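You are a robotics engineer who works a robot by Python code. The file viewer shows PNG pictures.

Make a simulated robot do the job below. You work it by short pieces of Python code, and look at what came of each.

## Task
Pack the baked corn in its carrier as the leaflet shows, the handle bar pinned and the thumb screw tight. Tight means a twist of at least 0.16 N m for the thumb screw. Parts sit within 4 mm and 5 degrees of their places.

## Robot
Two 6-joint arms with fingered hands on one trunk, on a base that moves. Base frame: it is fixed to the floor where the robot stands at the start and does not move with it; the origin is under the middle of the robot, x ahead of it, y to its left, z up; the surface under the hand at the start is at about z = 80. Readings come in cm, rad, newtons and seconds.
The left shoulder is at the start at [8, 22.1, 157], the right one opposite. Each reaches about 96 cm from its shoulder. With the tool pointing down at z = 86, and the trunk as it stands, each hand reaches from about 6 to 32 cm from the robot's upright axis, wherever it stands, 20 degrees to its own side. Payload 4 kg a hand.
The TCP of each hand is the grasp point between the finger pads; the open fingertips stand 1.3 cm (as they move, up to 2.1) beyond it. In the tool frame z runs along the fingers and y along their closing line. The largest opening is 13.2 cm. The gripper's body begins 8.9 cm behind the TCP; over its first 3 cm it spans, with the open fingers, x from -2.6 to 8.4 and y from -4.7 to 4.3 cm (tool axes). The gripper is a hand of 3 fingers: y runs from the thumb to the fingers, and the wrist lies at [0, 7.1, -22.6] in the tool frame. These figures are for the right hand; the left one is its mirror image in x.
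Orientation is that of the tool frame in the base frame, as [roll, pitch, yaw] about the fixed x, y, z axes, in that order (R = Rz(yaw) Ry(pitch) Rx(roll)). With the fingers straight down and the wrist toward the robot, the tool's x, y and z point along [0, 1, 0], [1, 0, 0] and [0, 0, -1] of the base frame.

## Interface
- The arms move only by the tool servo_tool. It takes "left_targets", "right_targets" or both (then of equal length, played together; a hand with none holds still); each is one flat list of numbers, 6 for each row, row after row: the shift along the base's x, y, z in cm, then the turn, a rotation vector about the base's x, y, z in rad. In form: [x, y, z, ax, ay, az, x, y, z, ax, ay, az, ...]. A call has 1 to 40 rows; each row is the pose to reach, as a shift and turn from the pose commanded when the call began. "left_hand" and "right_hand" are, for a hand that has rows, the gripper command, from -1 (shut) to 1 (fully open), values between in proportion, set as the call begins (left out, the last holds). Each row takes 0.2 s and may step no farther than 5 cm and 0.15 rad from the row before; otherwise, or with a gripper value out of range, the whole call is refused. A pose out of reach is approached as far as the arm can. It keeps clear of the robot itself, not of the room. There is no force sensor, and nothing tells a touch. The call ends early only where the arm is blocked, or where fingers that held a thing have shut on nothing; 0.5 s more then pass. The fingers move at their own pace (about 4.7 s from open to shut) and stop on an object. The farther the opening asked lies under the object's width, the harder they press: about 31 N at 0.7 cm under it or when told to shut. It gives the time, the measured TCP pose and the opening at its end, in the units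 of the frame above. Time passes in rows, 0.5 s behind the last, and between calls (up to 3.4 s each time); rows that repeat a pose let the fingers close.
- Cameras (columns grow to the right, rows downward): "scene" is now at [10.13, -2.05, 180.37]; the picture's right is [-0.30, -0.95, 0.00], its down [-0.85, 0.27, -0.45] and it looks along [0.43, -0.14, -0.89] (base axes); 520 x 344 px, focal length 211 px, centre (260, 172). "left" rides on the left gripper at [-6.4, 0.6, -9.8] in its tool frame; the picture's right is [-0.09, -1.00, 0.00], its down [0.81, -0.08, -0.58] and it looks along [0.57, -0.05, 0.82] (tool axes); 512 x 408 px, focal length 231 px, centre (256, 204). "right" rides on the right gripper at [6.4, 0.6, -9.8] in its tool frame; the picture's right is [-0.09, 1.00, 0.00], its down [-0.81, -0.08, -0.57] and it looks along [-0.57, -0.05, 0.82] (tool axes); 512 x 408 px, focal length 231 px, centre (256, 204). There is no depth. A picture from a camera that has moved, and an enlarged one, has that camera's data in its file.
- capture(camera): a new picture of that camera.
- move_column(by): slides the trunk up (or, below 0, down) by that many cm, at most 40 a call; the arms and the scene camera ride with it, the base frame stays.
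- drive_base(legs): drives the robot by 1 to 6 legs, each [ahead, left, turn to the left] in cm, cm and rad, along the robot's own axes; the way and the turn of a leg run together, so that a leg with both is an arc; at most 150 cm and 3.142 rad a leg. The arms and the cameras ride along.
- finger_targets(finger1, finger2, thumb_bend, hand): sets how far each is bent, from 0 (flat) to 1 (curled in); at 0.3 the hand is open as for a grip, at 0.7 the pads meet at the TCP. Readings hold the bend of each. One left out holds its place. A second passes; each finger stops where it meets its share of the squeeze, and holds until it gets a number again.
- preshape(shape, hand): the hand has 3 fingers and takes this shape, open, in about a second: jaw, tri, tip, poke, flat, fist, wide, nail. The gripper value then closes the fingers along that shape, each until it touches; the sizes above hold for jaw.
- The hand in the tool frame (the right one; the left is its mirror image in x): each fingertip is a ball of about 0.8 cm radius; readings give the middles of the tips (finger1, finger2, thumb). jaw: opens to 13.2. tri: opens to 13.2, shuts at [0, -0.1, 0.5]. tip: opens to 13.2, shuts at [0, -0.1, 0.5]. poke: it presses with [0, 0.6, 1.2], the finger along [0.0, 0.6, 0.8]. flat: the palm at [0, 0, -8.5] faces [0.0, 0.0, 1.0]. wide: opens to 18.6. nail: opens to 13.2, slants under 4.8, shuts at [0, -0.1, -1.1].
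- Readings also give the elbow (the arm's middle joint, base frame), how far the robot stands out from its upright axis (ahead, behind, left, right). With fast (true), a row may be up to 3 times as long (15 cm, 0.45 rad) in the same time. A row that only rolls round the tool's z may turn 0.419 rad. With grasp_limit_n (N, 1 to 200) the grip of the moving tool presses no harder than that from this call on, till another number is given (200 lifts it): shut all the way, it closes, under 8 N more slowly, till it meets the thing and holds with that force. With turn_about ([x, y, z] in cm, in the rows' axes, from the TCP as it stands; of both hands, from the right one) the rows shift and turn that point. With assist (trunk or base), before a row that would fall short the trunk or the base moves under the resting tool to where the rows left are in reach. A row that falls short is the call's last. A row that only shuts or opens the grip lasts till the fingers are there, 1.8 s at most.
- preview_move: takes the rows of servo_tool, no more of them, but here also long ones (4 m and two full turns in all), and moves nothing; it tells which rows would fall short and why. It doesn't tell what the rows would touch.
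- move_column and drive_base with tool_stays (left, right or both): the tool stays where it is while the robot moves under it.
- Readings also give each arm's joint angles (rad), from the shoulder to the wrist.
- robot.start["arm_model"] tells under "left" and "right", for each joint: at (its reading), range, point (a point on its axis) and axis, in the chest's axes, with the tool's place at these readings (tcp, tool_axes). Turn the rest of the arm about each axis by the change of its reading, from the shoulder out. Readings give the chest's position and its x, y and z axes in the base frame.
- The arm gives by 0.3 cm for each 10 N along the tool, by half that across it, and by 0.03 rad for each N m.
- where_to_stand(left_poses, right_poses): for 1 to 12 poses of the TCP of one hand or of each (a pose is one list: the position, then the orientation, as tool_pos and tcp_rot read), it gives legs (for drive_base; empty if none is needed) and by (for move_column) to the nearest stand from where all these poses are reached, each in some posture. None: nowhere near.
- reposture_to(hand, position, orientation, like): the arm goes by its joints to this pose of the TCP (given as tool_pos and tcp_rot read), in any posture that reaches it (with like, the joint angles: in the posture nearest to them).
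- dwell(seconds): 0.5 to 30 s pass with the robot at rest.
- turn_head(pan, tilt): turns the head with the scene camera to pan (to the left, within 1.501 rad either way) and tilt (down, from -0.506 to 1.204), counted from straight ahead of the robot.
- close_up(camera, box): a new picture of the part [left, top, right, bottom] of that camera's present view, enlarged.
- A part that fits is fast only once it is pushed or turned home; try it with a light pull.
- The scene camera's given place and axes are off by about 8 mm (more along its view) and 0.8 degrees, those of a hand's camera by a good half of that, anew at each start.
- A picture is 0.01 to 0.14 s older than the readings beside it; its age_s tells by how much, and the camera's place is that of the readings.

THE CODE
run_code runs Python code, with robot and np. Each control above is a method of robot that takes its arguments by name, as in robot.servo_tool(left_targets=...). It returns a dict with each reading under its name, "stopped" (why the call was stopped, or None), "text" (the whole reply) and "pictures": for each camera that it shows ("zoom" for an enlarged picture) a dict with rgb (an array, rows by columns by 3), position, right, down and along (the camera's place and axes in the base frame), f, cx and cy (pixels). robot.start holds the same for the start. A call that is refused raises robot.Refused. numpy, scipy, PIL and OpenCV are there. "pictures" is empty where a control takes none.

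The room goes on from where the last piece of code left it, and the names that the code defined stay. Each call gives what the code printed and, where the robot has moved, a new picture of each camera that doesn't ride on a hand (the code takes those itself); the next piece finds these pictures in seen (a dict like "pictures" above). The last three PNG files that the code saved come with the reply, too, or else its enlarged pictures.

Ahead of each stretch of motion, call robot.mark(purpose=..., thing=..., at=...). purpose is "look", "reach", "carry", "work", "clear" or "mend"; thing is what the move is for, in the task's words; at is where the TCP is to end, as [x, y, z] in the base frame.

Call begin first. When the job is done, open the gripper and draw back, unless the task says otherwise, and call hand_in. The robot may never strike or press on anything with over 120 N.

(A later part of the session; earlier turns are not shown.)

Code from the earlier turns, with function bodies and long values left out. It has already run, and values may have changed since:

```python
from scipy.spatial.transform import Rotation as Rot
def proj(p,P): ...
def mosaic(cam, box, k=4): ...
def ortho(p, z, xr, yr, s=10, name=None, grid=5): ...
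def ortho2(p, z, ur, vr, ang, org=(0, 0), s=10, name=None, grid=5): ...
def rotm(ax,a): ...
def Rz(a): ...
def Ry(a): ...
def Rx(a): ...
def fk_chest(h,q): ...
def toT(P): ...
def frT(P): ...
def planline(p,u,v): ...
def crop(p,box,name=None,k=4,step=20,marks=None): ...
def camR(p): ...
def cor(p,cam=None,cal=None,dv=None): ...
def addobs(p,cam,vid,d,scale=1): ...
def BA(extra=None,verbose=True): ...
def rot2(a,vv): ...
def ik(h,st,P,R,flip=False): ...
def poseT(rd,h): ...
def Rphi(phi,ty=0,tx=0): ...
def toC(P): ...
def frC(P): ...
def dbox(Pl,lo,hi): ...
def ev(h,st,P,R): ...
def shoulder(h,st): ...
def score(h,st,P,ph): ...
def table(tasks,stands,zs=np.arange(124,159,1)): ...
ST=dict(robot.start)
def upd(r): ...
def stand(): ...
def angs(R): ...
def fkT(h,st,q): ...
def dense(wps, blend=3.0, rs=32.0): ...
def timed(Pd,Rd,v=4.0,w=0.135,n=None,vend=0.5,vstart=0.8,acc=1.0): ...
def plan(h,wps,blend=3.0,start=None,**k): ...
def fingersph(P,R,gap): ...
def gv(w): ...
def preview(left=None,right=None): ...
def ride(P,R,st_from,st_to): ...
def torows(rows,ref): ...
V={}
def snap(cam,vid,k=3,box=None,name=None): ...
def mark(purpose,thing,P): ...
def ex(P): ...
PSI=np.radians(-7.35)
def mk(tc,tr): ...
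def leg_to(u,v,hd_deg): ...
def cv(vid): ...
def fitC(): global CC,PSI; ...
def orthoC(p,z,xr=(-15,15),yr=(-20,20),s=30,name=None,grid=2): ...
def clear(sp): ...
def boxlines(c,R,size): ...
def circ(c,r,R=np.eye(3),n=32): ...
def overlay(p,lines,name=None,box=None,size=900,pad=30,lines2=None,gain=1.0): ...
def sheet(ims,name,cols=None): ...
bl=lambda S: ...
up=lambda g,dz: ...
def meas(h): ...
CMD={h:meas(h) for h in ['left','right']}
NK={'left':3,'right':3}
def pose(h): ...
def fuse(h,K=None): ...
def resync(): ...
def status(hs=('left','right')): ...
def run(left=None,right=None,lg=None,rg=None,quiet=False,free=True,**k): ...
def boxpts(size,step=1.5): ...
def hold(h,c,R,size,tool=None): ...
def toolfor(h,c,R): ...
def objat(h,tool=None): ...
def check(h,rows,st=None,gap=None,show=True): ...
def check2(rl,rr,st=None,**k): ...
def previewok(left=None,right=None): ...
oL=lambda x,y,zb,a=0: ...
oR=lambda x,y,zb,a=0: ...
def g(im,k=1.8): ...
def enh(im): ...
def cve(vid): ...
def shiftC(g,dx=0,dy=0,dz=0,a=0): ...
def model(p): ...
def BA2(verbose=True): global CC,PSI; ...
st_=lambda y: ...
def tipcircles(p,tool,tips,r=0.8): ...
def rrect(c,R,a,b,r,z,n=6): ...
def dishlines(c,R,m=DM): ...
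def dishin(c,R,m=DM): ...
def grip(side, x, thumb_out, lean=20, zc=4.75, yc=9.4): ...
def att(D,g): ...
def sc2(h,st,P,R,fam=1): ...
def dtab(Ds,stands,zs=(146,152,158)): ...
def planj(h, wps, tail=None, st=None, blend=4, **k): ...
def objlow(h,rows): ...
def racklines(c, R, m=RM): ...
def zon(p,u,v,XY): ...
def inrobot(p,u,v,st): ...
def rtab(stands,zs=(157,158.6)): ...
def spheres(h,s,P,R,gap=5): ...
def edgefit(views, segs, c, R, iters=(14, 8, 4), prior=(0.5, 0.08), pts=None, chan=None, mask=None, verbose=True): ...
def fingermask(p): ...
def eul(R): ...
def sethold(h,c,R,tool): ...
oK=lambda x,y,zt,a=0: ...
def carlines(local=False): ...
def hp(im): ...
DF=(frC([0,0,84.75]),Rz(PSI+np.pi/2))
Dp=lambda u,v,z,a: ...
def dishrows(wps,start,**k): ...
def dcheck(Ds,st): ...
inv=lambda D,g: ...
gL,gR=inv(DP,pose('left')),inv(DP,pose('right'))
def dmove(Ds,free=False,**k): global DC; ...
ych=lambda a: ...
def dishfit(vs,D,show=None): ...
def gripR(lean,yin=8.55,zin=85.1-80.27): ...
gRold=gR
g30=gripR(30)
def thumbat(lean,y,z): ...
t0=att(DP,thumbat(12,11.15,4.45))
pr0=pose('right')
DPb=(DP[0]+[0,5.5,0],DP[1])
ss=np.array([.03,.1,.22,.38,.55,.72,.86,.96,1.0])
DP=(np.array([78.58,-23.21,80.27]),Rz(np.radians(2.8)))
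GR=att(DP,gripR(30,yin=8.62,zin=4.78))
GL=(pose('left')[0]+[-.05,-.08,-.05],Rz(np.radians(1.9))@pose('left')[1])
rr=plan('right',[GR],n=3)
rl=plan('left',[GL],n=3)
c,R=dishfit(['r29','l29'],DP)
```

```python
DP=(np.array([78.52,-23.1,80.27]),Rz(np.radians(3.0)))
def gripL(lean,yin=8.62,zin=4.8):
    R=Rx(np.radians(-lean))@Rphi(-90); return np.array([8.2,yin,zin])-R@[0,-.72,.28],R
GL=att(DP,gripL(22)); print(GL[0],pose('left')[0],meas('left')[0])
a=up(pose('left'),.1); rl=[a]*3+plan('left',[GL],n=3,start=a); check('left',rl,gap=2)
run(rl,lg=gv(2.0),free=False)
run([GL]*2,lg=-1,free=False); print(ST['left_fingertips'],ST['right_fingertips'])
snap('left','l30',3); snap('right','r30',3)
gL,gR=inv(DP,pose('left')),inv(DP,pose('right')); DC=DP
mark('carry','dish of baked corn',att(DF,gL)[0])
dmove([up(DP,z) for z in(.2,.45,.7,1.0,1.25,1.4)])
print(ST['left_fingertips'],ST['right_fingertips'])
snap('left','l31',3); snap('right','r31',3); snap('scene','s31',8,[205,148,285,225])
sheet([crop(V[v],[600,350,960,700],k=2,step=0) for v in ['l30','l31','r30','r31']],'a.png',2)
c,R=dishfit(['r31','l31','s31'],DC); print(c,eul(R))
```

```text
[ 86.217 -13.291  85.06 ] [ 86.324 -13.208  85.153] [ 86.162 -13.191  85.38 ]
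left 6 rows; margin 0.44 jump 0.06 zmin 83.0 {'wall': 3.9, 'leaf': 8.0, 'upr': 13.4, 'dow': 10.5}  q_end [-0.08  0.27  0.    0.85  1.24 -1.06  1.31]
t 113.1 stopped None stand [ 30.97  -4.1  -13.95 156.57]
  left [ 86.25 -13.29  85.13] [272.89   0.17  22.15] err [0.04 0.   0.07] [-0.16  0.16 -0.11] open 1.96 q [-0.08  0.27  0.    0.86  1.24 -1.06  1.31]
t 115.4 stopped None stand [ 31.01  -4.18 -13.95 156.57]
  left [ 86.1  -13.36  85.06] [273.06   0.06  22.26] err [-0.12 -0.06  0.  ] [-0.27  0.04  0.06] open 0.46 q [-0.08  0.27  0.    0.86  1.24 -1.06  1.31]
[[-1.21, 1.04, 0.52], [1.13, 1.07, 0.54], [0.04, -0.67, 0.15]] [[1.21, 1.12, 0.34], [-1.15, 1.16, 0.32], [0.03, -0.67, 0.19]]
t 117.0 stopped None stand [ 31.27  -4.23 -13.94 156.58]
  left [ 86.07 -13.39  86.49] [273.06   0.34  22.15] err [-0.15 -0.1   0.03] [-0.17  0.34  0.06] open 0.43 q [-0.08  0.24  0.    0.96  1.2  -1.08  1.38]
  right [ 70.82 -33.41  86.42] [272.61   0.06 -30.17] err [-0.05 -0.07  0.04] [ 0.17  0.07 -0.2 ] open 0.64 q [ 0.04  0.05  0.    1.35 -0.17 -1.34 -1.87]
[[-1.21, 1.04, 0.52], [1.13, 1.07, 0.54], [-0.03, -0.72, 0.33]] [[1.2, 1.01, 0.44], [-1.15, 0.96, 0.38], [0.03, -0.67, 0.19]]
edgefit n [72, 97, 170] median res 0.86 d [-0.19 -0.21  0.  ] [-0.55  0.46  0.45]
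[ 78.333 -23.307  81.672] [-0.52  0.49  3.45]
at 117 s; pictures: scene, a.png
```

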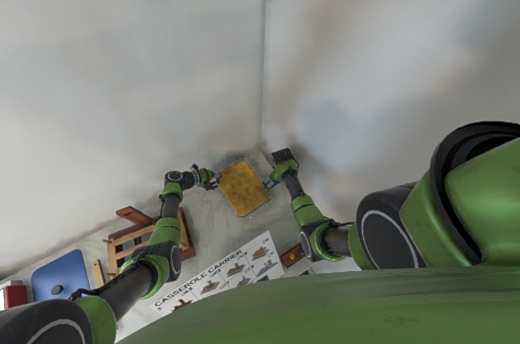

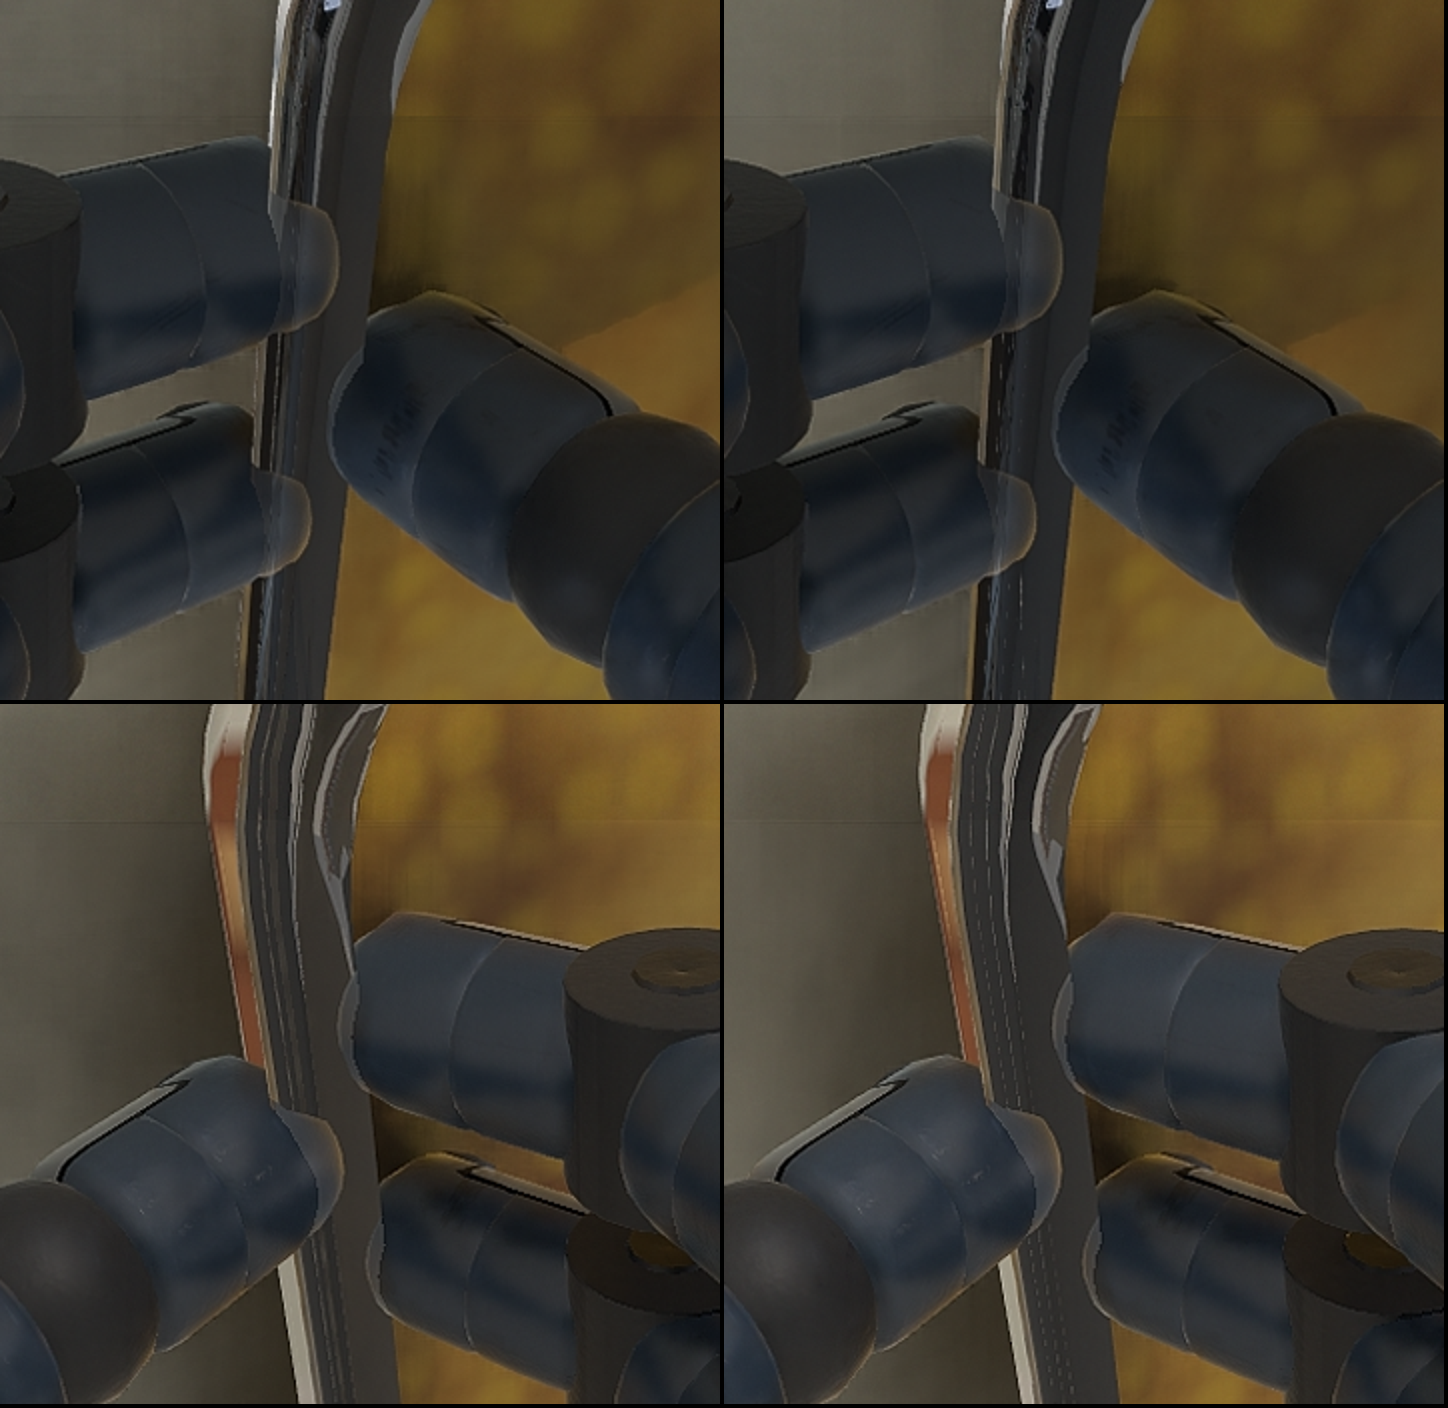

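```python
stP=stand(); stF=(31,5,np.radians(17),stP[3])
D1=Dp(78,-19.5,85.5,18); D2=Dp(78,-12,103.5,46)
rows1,a_,b_=dishrows([D1],DC,v=1.5,w=0.045,vstart=.3,vend=.3,acc=.3); dcheck(rows1,stP)
rows2,a2,b2=dishrows([D2],D1,v=2.0,w=0.055,vstart=.3,vend=.3,acc=.3); dcheck(rows2,stP)
D3_=ride(*D2,stP,stF); print('after ride',D3_[0],eul(D3_[1]))
for x in [.33,.66]:
    sx=tuple(np.array(stP)*(1-x)+np.array(stF)*x); dcheck([ride(*D2,stP,sx)],sx)
rows,_,_=dishrows([up(DF,18.5),DF],D3_,v=2.5,w=0.08); dcheck(rows,stF)
previewok(a_+a2,b_+b2)
```

```text
left 11 rows; margin 0.57 jump 0.07 zmin 84.9 {'wall': 4.3, 'leaf': 2.8, 'upr': 12.3, 'dow': 11.3}  q_end [-0.02 -0.05  0.    1.43  1.11 -0.98  1.67]
right 11 rows; margin 0.59 jump 0.03 zmin 84.7 {'wall': 2.6, 'leaf': 9.7, 'upr': 50.6, 'dow': 38.2}  q_end [-0.04  0.11  0.    1.39 -0.15 -1.41 -2.07]
arm-arm 20.3
dish {'wall': 4.1, 'leaf': 16.8, 'upr': 26.8, 'dow': 15.9}
left 17 rows; margin 0.29 jump 0.08 zmin 88.9 {'wall': 9.0, 'leaf': 2.7, 'upr': 12.8, 'dow': 11.2}  q_end [ 0.04 -0.42  0.    2.28  0.63 -0.95  2.45]
right 17 rows; margin 0.19 jump 0.04 zmin 88.7 {'wall': 4.9, 'leaf': 9.7, 'upr': 43.6, 'dow': 35.7}  q_end [-0.23  0.33  0.    1.61 -0.12 -1.82 -2.42]
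arm-arm 20.3
dish {'wall': 4.2, 'leaf': 10.8, 'upr': 18.9, 'dow': 13.1}
after ride [ 75.072  22.365 103.5  ] [ 0.    0.   76.94]
left 1 rows; margin 0.29 jump 0.00 zmin 106.5 {'wall': 21.1, 'leaf': 12.5, 'upr': 13.6, 'dow': 17.5}  q_end [ 0.04 -0.42  0.    2.28  0.63 -0.95  2.45]
right 1 rows; margin 0.19 jump 0.00 zmin 106.3 {'wall': 7.0, 'leaf': 8.6, 'upr': 31.8, 'dow': 26.3}  q_end [-0.23  0.33  0.    1.61 -0.12 -1.82 -2.42]
arm-arm 20.3
dish {'wall': 5.6, 'leaf': 12.5, 'upr': 9.5, 'dow': 13.8}
left 1 rows; margin 0.29 jump 0.00 zmin 106.5 {'wall': 24.0, 'leaf': 14.4, 'upr': 8.0, 'dow': 19.5}  q_end [ 0.04 -0.42  0.    2.28  0.63 -0.95  2.45]
right 1 rows; margin 0.19 jump 0.00 zmin 106.3 {'wall': 5.4, 'leaf': 9.3, 'upr': 20.1, 'dow': 19.1}  q_end [-0.23  0.33  0.    1.61 -0.12 -1.82 -2.42]
arm-arm 20.3
dish {'wall': 7.6, 'leaf': 12.5, 'upr': 3.2, 'dow': 13.4}
left 11 rows; margin 0.29 jump 0.08 zmin 87.8 {'wall': 28.3, 'leaf': 8.5, 'upr': 2.4, 'dow': 4.5}  q_end [ 0.04 -0.38  0.    1.7   1.   -0.49  1.97]
right 11 rows; margin 0.21 jump 0.11 zmin 87.6 {'wall': 3.4, 'leaf': 11.0, 'upr': 2.7, 'dow': 3.8}  q_end [-0.27  0.47  0.    0.85 -0.12 -1.19 -2.41]
arm-arm 20.3
dish {'wall': 11.3, 'leaf': 12.1, 'upr': 0.3, 'dow': 0.3}
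['every row is in reach']
at 117 s; pictures: scene
```

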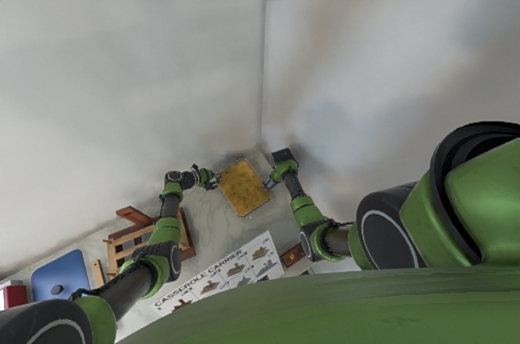

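```python
def gripview(tag,ref=('l31','r31'),name='a.png'):
    snap('left','l'+tag,3); snap('right','r'+tag,3)
    sheet([crop(V[v],[600,350,960,700],k=1.5,step=0) for v in [ref[0],'l'+tag,ref[1],'r'+tag]],name,2)
dmove(rows1); gripview('32')
```

```text
t 119.6 stopped None stand [ 31.26  -4.23 -13.94 156.54]
  left [82.82 -8.09 90.34] [288.02   0.29  22.15] err [-0.07 -0.06  0.05] [-0.23  0.23  0.02] open 0.36 q [-0.02 -0.05  0.    1.43  1.11 -0.97  1.67]
  right [ 73.31 -31.31  90.13] [287.5    0.11 -30.34] err [ 0.06  0.06 -0.08] [ 0.29  0.21 -0.3 ] open 0.61 q [-0.03  0.12  0.    1.38 -0.15 -1.41 -2.07]
at 120 s; pictures: scene, a.png
```

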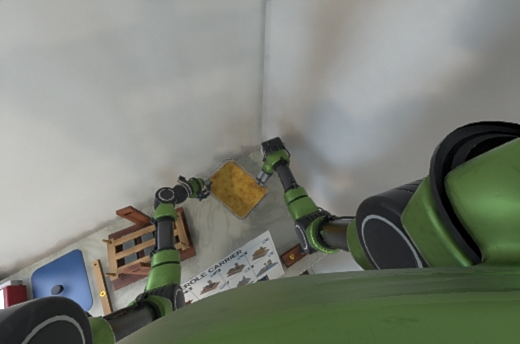

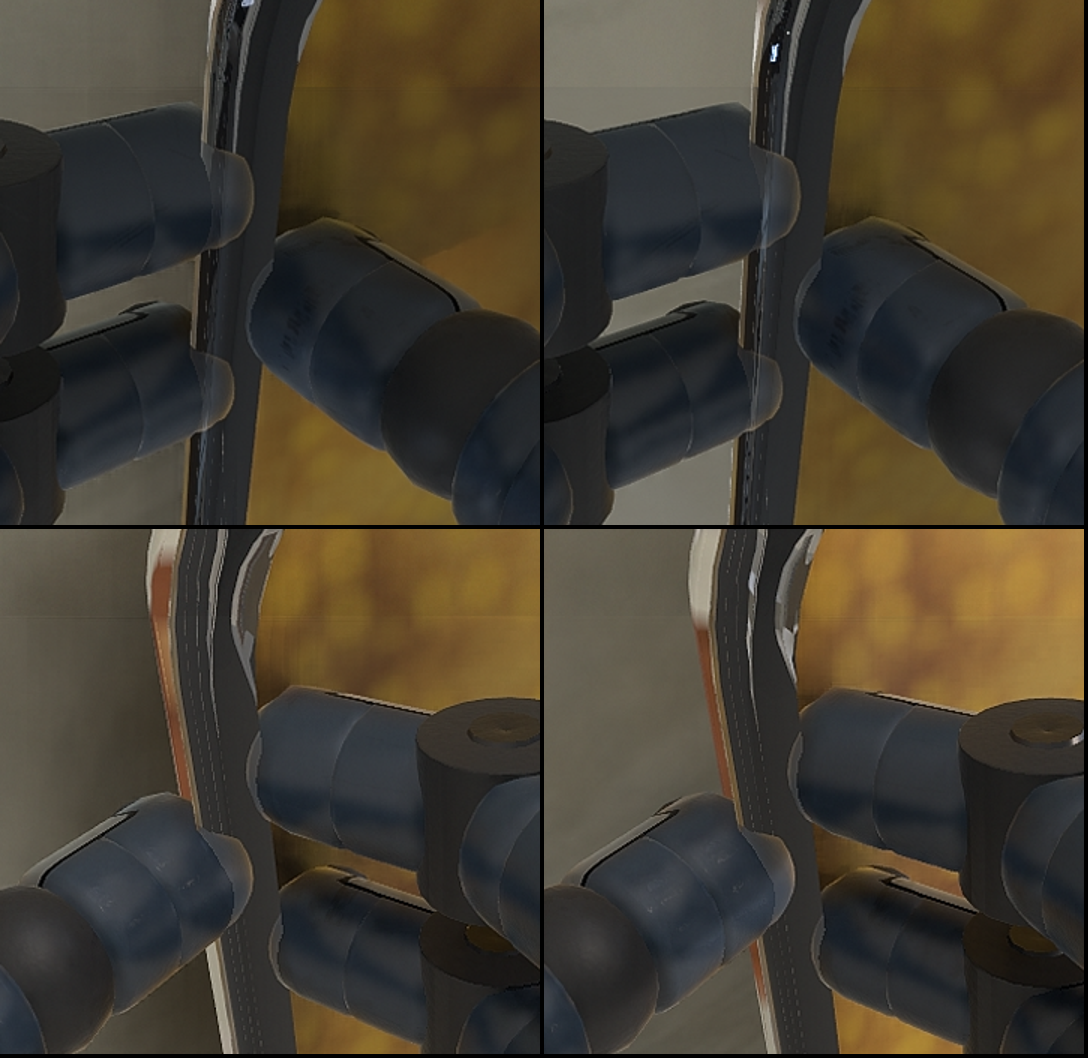

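```python
dmove(rows2); gripview('33')
```

```text
t 123.5 stopped None stand [ 31.15  -4.01 -13.94 156.32]
  left [ 76.9    0.33 108.27] [315.93   0.34  22.15] err [-0.04 -0.09 -0.02] [-0.35  0.13 -0.07] open 0.27 q [ 0.04 -0.42  0.    2.28  0.63 -0.94  2.45]
  right [ 79.27 -24.53 107.99] [315.59   0.23 -30.29] err [-0.11  0.17 -0.22] [ 0.04  0.36 -0.21] open 0.61 q [-0.23  0.33  0.    1.61 -0.12 -1.82 -2.42]
at 123 s; pictures: scene, a.png
```

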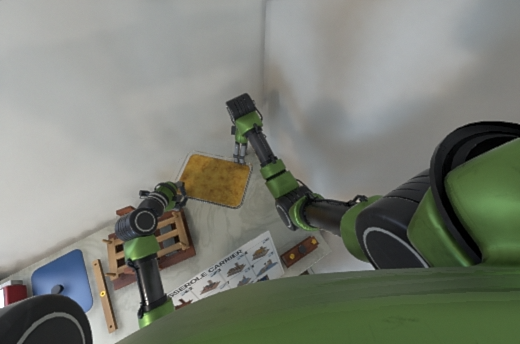

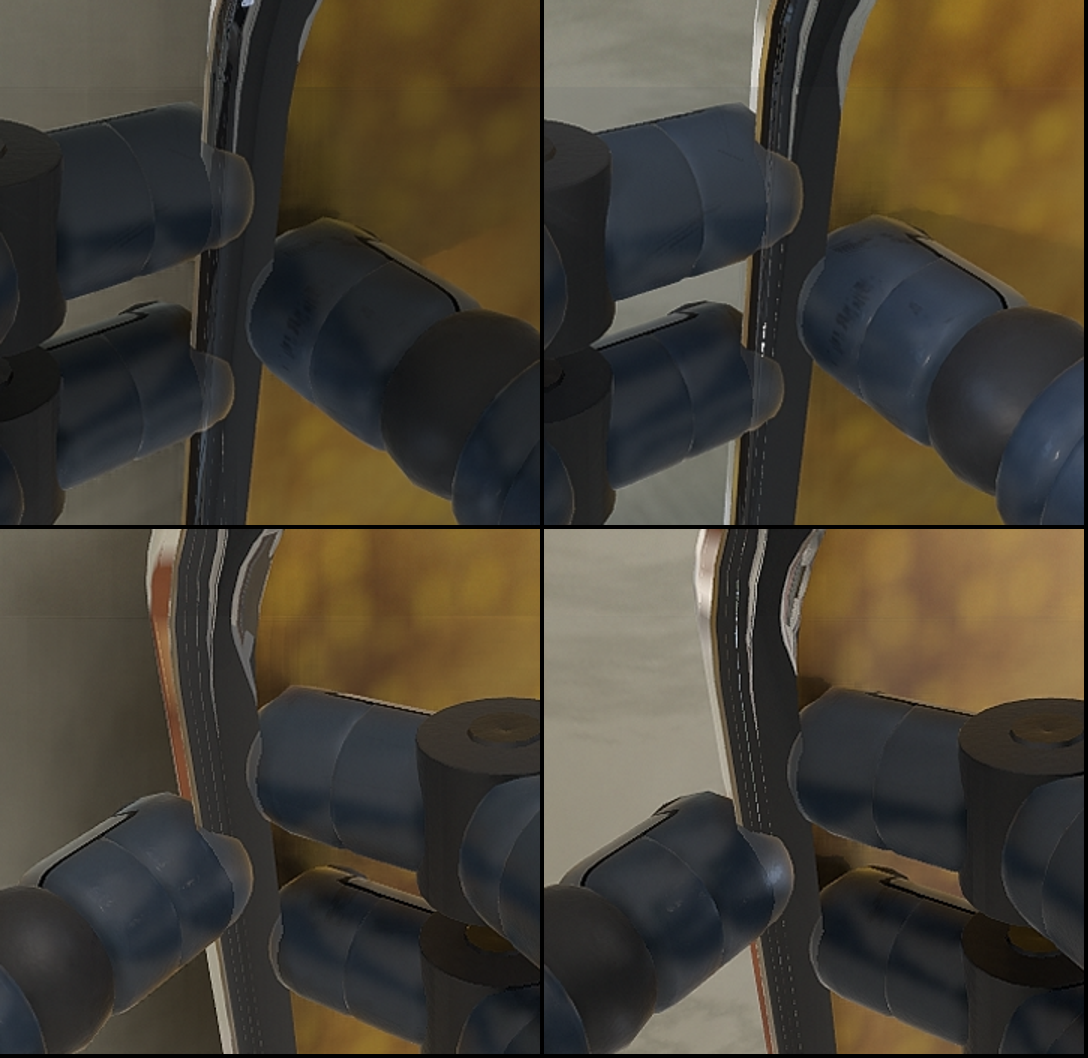

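```python
def drive_ride(u,v,hd):
    global DC
    s0=stand(); m0={h:meas(h) for h in CMD}
    r=upd(robot.drive_base(legs=[leg_to(u,v,hd)])); s1=stand()
    s1=(s1[0],s1[1],s1[2],s0[3])
    for h in CMD: CMD[h]=ride(*CMD[h],s0,s1)
    e=np.mean([meas(h)[0]-CMD[h][0] for h in CMD],0)*[1,1,0.3]
    for h in CMD: CMD[h]=(CMD[h][0]+e,CMD[h][1]); NK[h]=2
    DC=ride(*DC,s0,s1); DC=(DC[0]+e,DC[1]); status(); return r
drive_ride(31,5,17); gripview('34'); snap('scene','s34',7,[215,140,310,225])
c,R=dishfit(['r34','l34','s34'],DC); print(toC(c),eul(Rz(-PSI-np.pi/2)@R))
overlay(cv('s34'),dishlines(c,R),'b.png',size=900,lines2=carlines());
```

```text
t 125.6 stopped None stand [ 31.03   4.5   16.77 156.52]
  left [ 68.17  31.68 108.49] [346.7    0.23  22.09] err [ 0.08 -0.01  0.18] [-0.24 -0.04 -0.01] open 0.26 q [ 0.04 -0.42  0.    2.28  0.63 -0.94  2.46]
  right [ 82.95  11.34 108.16] [346.13   0.06 -30.34] err [-0.08  0.01 -0.08] [ 0.03  0.35 -0.39] open 0.61 q [-0.23  0.33  0.    1.61 -0.12 -1.82 -2.42]
edgefit n [85, 101, 65] median res 0.56 d [-0.12 -0.05 -0.11] [-0.46  0.3   0.29]
[ -0.52   -2.983 103.414] [ 0.19  0.52 -5.63]
at 126 s; pictures: scene, a.png, b.png
```

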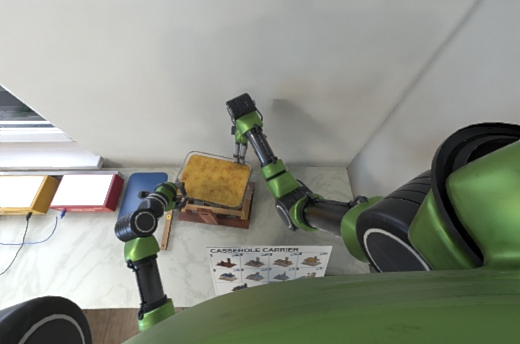

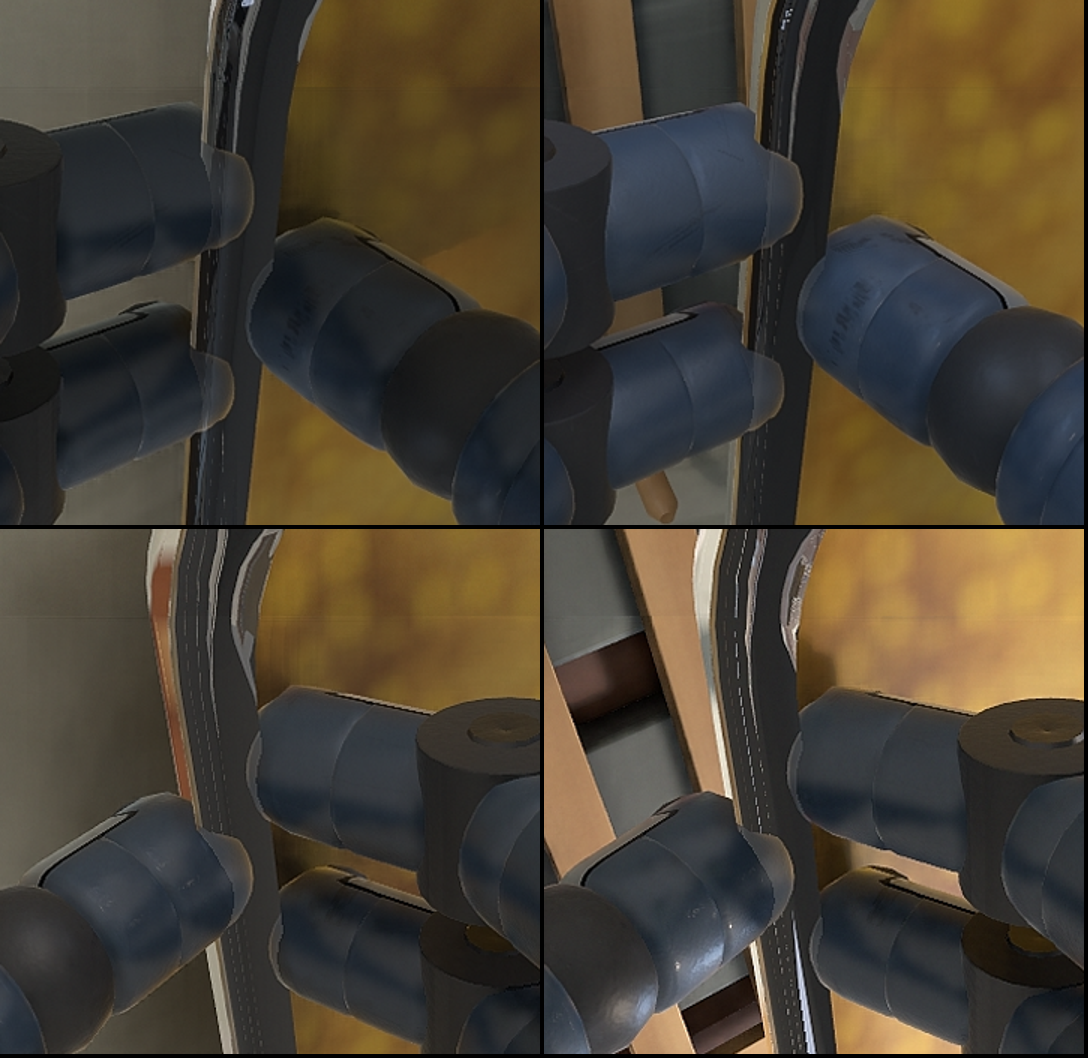

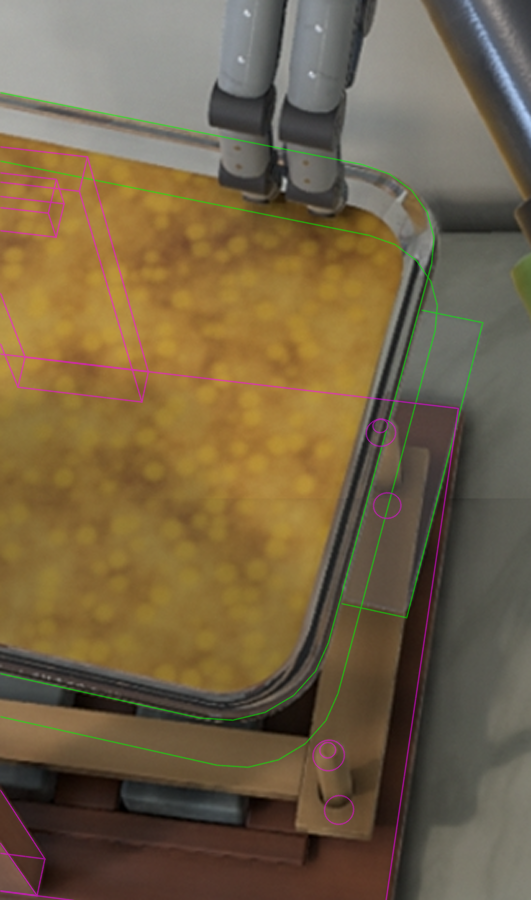

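```python
def sbox(P,pad=6):
    p=cor(robot.capture(camera='scene')['pictures']['scene'],'scene'); uv=proj(p,frT(np.concatenate(P)))
    return [int(max(uv[:,0].min()-pad,0)),int(max(uv[:,1].min()-pad,0)),int(min(uv[:,0].max()+pad,520)),int(min(uv[:,1].max()+pad,344))]
snap('scene','s34',6,sbox(dishlines(*DC)+carlines()))
c,R=dishfit(['r34','l34','s34'],DC); print(toC(c),eul(Rz(-PSI-np.pi/2)@R))
DC=(c,R); gL,gR=inv(DC,pose('left')),inv(DC,pose('right'))
rows,a_,b_=dishrows([up(DF,18),up(DF,13)],DC,blend=1.5,v=1.3,w=0.04,vstart=.3,vend=.3,acc=.3); dcheck(rows+[DF],stand())
if previewok(a_+[att(DF,gL)],b_+[att(DF,gR)]):
    dmove(rows); gripview('35',name='c.png'); snap('scene','s35',6,sbox(dishlines(*DC)+carlines()))
    c,R=dishfit(['r35','l35','s35'],DC); print(toC(c),eul(Rz(-PSI-np.pi/2)@R))
    sheet([overlay(cv(v),dishlines(c,R)[:1],box=[300,0,1200,1224],size=1100,lines2=carlines(),gain=1.4) for v in['l35','r35']],'a.png')
    overlay(cv('s35'),dishlines(c,R)[:1]+dishlines(c,R)[2:],'b.png',size=1100,lines2=carlines());
```

```text
edgefit n [87, 101, 123] median res 0.65 d [-0.1  -0.05 -0.11] [-0.41  0.37  0.29]
[ -0.504  -2.978 103.415] [ 0.27  0.48 -5.63]
left 11 rows; margin 0.29 jump 0.46 zmin 87.9 {'wall': 28.1, 'leaf': 8.5, 'upr': 2.4, 'dow': 4.4}  q_end [ 0.06 -0.38  0.    1.7   1.02 -0.51  1.93]
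right 11 rows; margin 0.20 jump 0.49 zmin 87.7 {'wall': 3.4, 'leaf': 10.5, 'upr': 2.8, 'dow': 3.8}  q_end [-0.28  0.47  0.    0.85 -0.12 -1.18 -2.4 ]
arm-arm 20.3
dish {'wall': 11.3, 'leaf': 11.9, 'upr': 0.3, 'dow': 0.3}
['every row is in reach']
t 129.0 stopped None stand [ 31.09   4.83  16.76 156.55]
  left [ 67.84  33.9  102.78] [352.14   0.11  22.38] err [-0.15  0.11  0.11] [-0.61 -0.03 -0.2 ] open 0.28 q [ 0.07 -0.45  0.    2.13  0.66 -0.76  2.39]
  right [ 84.61  15.13 102.39] [351.63  -0.17 -30.17] err [-0.23  0.13 -0.16] [-0.25  0.48 -0.52] open 0.61 q [-0.28  0.4   0.    1.34 -0.11 -1.61 -2.44]
edgefit n [88, 100, 124] median res 0.76 d [-0.22  0.09  0.16] [-0.37  0.83  0.17]
[-0.227  0.061 97.911] [0.78 0.48 0.18]
at 129 s; pictures: scene, c.png, a.png, b.png
```

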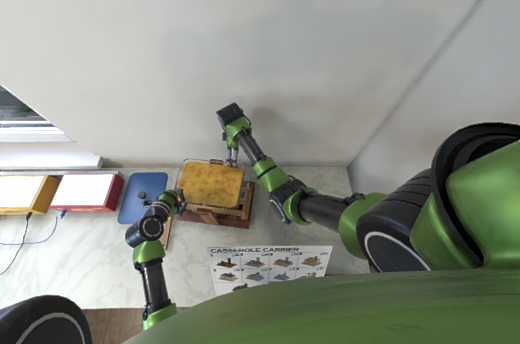

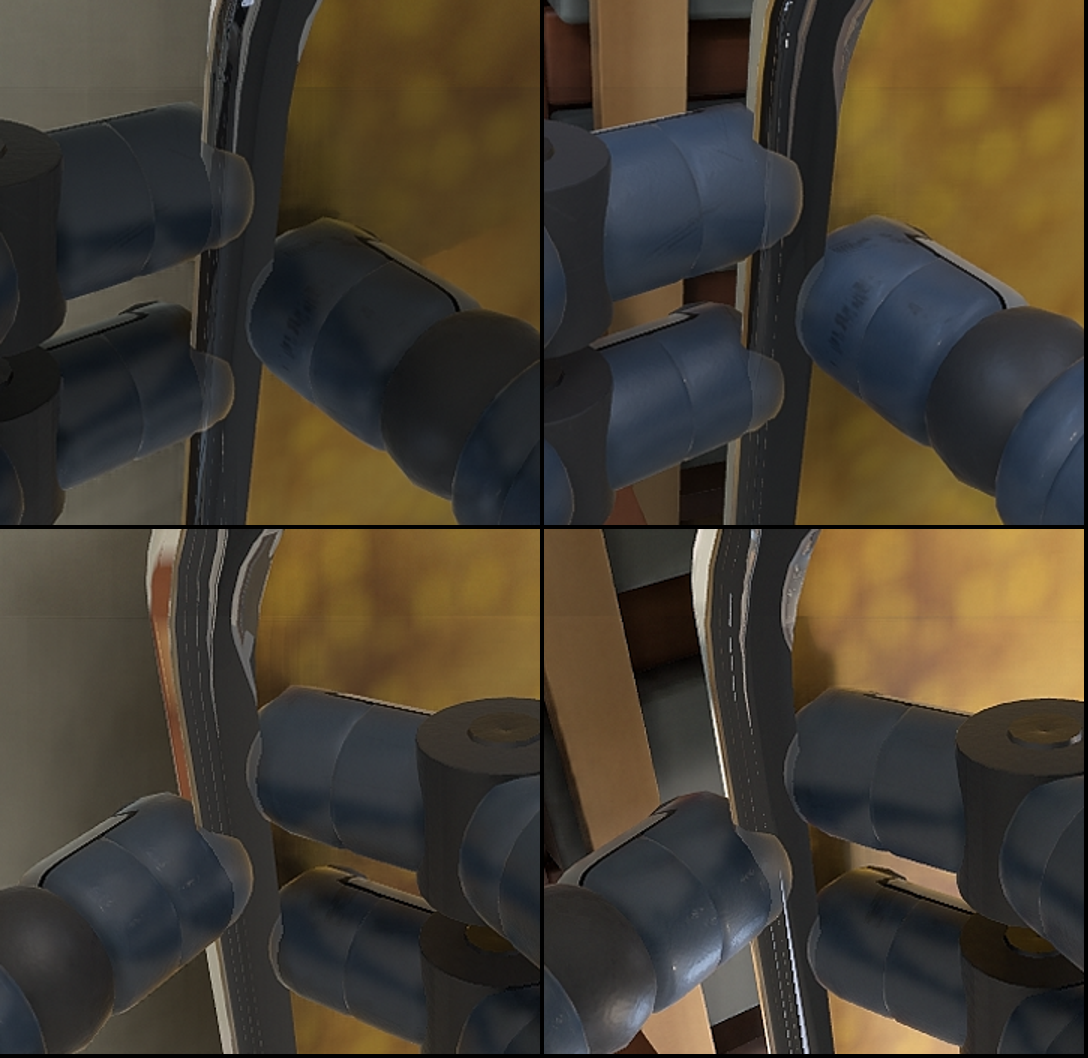

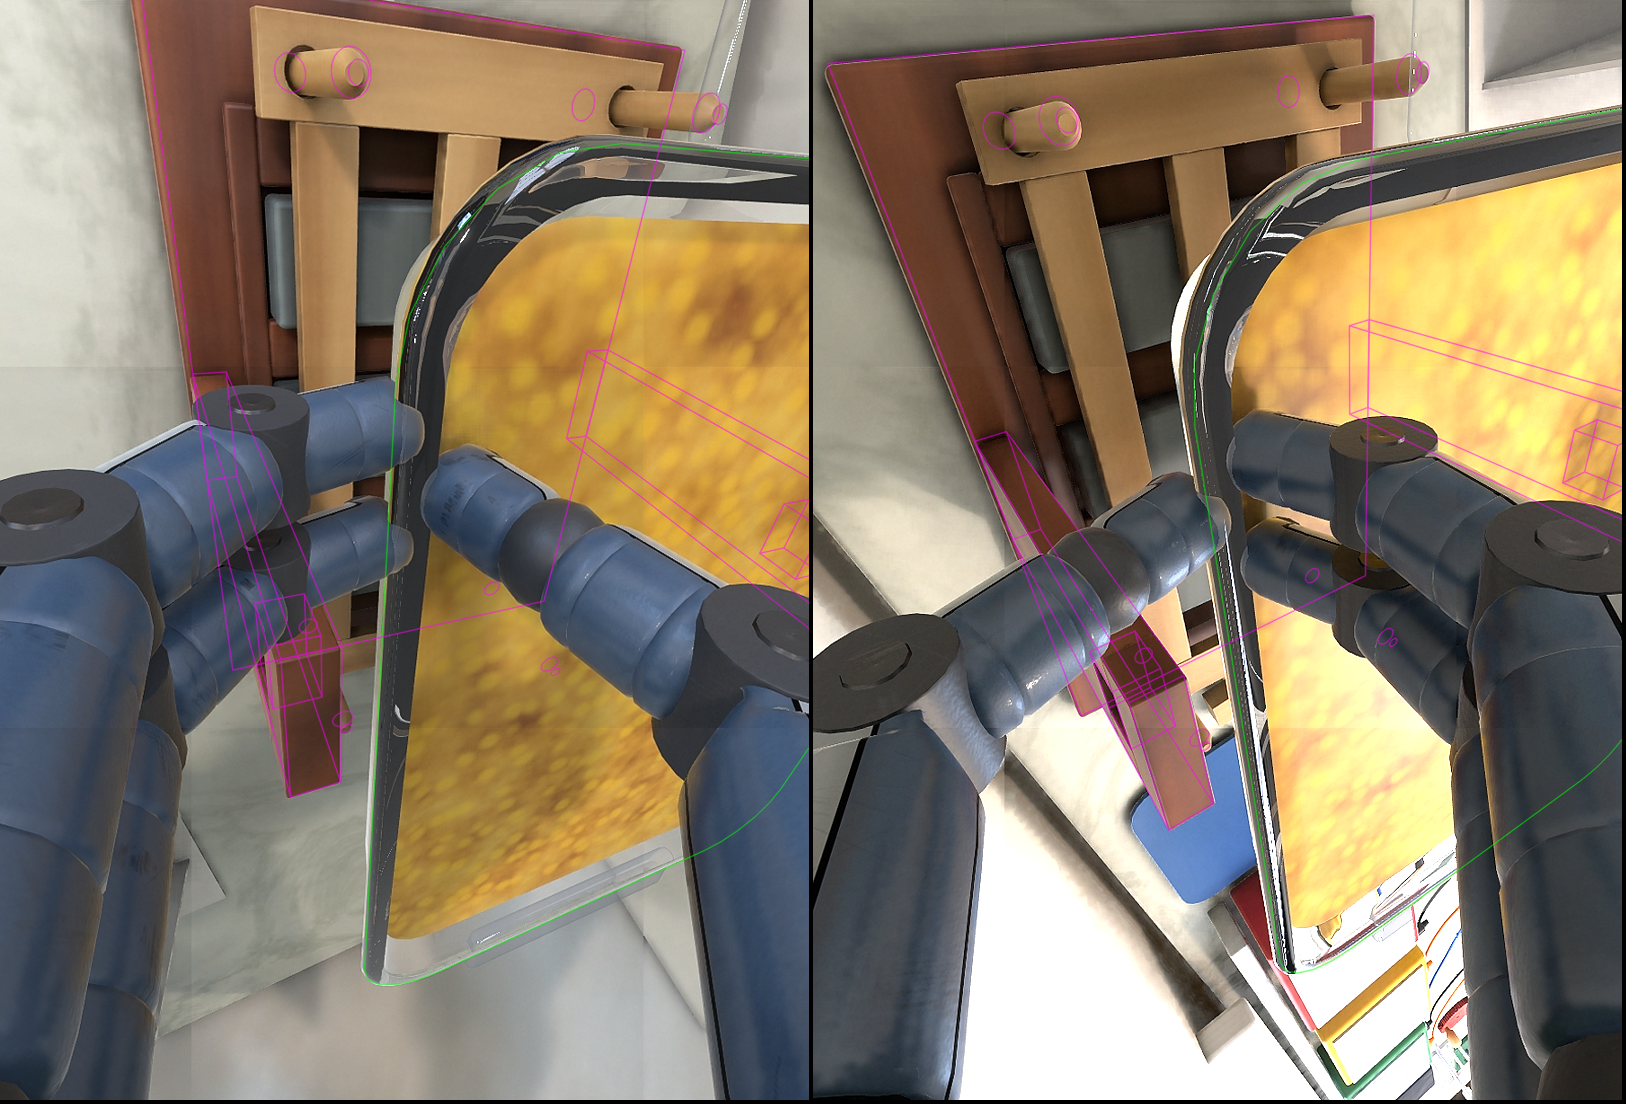

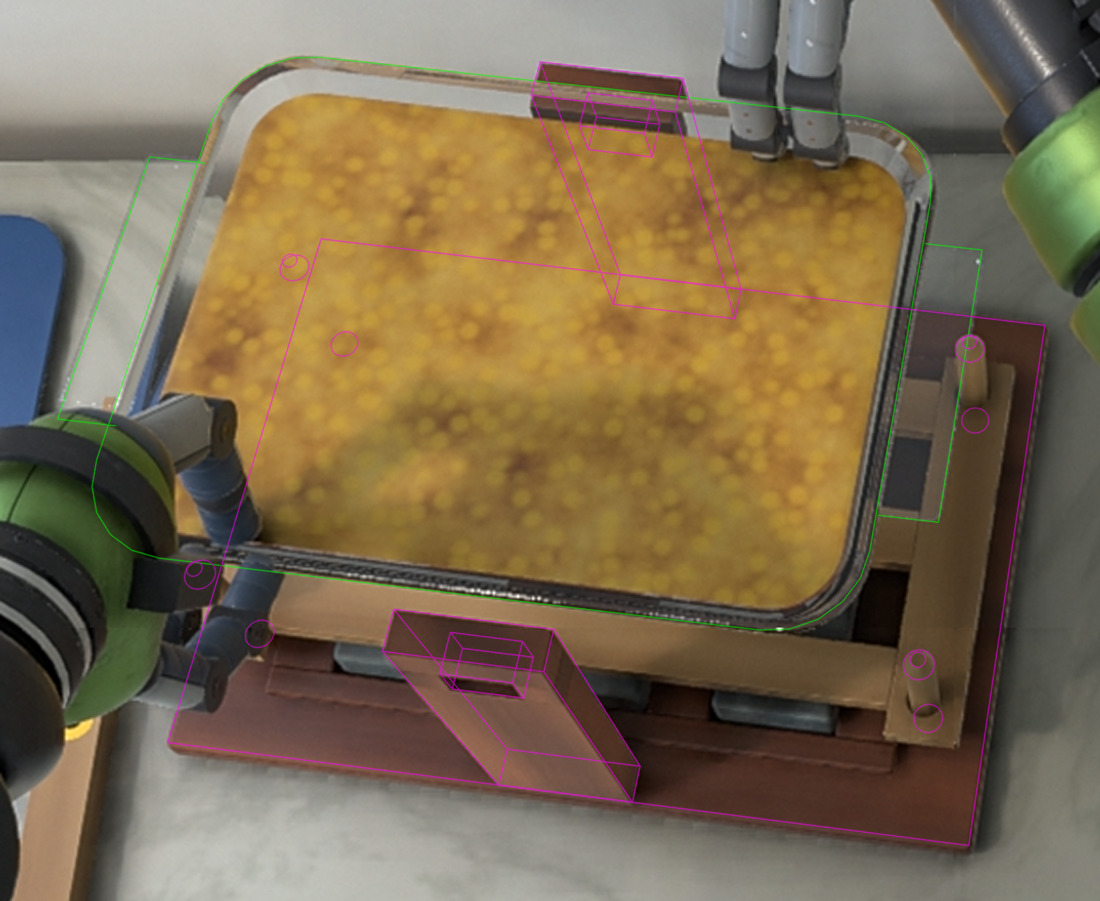

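```python
DC=(c,R); gL,gR=inv(DC,pose('left')),inv(DC,pose('right'))
rows,a_,b_=dishrows([up(DF,12),up(DF,1.8)],DC,blend=1,v=1.4,w=0.04,vstart=.3,vend=.3,acc=.3); dcheck(rows,stand())
dmove(rows); gripview('36',name='c.png'); snap('scene','s36',6,sbox(dishlines(*DC)+carlines()))
c,R=dishfit(['r36','l36','s36'],DC); print(toC(c),eul(Rz(-PSI-np.pi/2)@R),'rim centre',toC(c+R@[0,0,5]))
sheet([overlay(cv(v),dishlines(c,R)[:1],box=[300,0,1200,1224],size=900,lines2=carlines(),gain=1.4) for v in['l36','r36']],'a.png')
overlay(cv('s36'),dishlines(c,R)[:1]+dishlines(c,R)[2:],'b.png',size=1000,lines2=carlines());
```

```text
left 12 rows; margin 0.45 jump 0.05 zmin 89.4 {'wall': 28.0, 'leaf': 8.6, 'upr': 2.8, 'dow': 4.4}  q_end [ 0.05 -0.4   0.    1.75  0.98 -0.5   1.99]
right 12 rows; margin 0.42 jump 0.05 zmin 89.4 {'wall': 3.5, 'leaf': 11.5, 'upr': 3.0, 'dow': 4.1}  q_end [-0.27  0.43  0.    0.97 -0.12 -1.25 -2.41]
arm-arm 20.3
dish {'wall': 11.3, 'leaf': 13.5, 'upr': 0.3, 'dow': 1.7}
t 132.0 stopped None stand [ 31.1    4.84  16.76 156.55]
  left [68.06 33.67 91.28] [352.31  -0.52  23.01] err [-0.1  -0.02  0.02] [-0.44  0.09  0.13] open 0.28 q [ 0.05 -0.4   0.    1.76  0.99 -0.51  1.98]
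  right [84.74 15.16 91.21] [351.86  -0.63 -29.14] err [-0.22  0.31 -0.04] [-0.31  0.23 -0.12] open 0.6 q [-0.27  0.43  0.    0.97 -0.12 -1.25 -2.4 ]
edgefit n [82, 95, 153] median res 0.38 d [ 0.05 -0.11 -0.1 ] [-0.22 -0.12  0.02]
[ 0.067 -0.104 86.445] [-0.14  0.2   0.02] rim centre [ 0.054 -0.086 91.445]
at 132 s; pictures: scene, c.png, a.png, b.png
```

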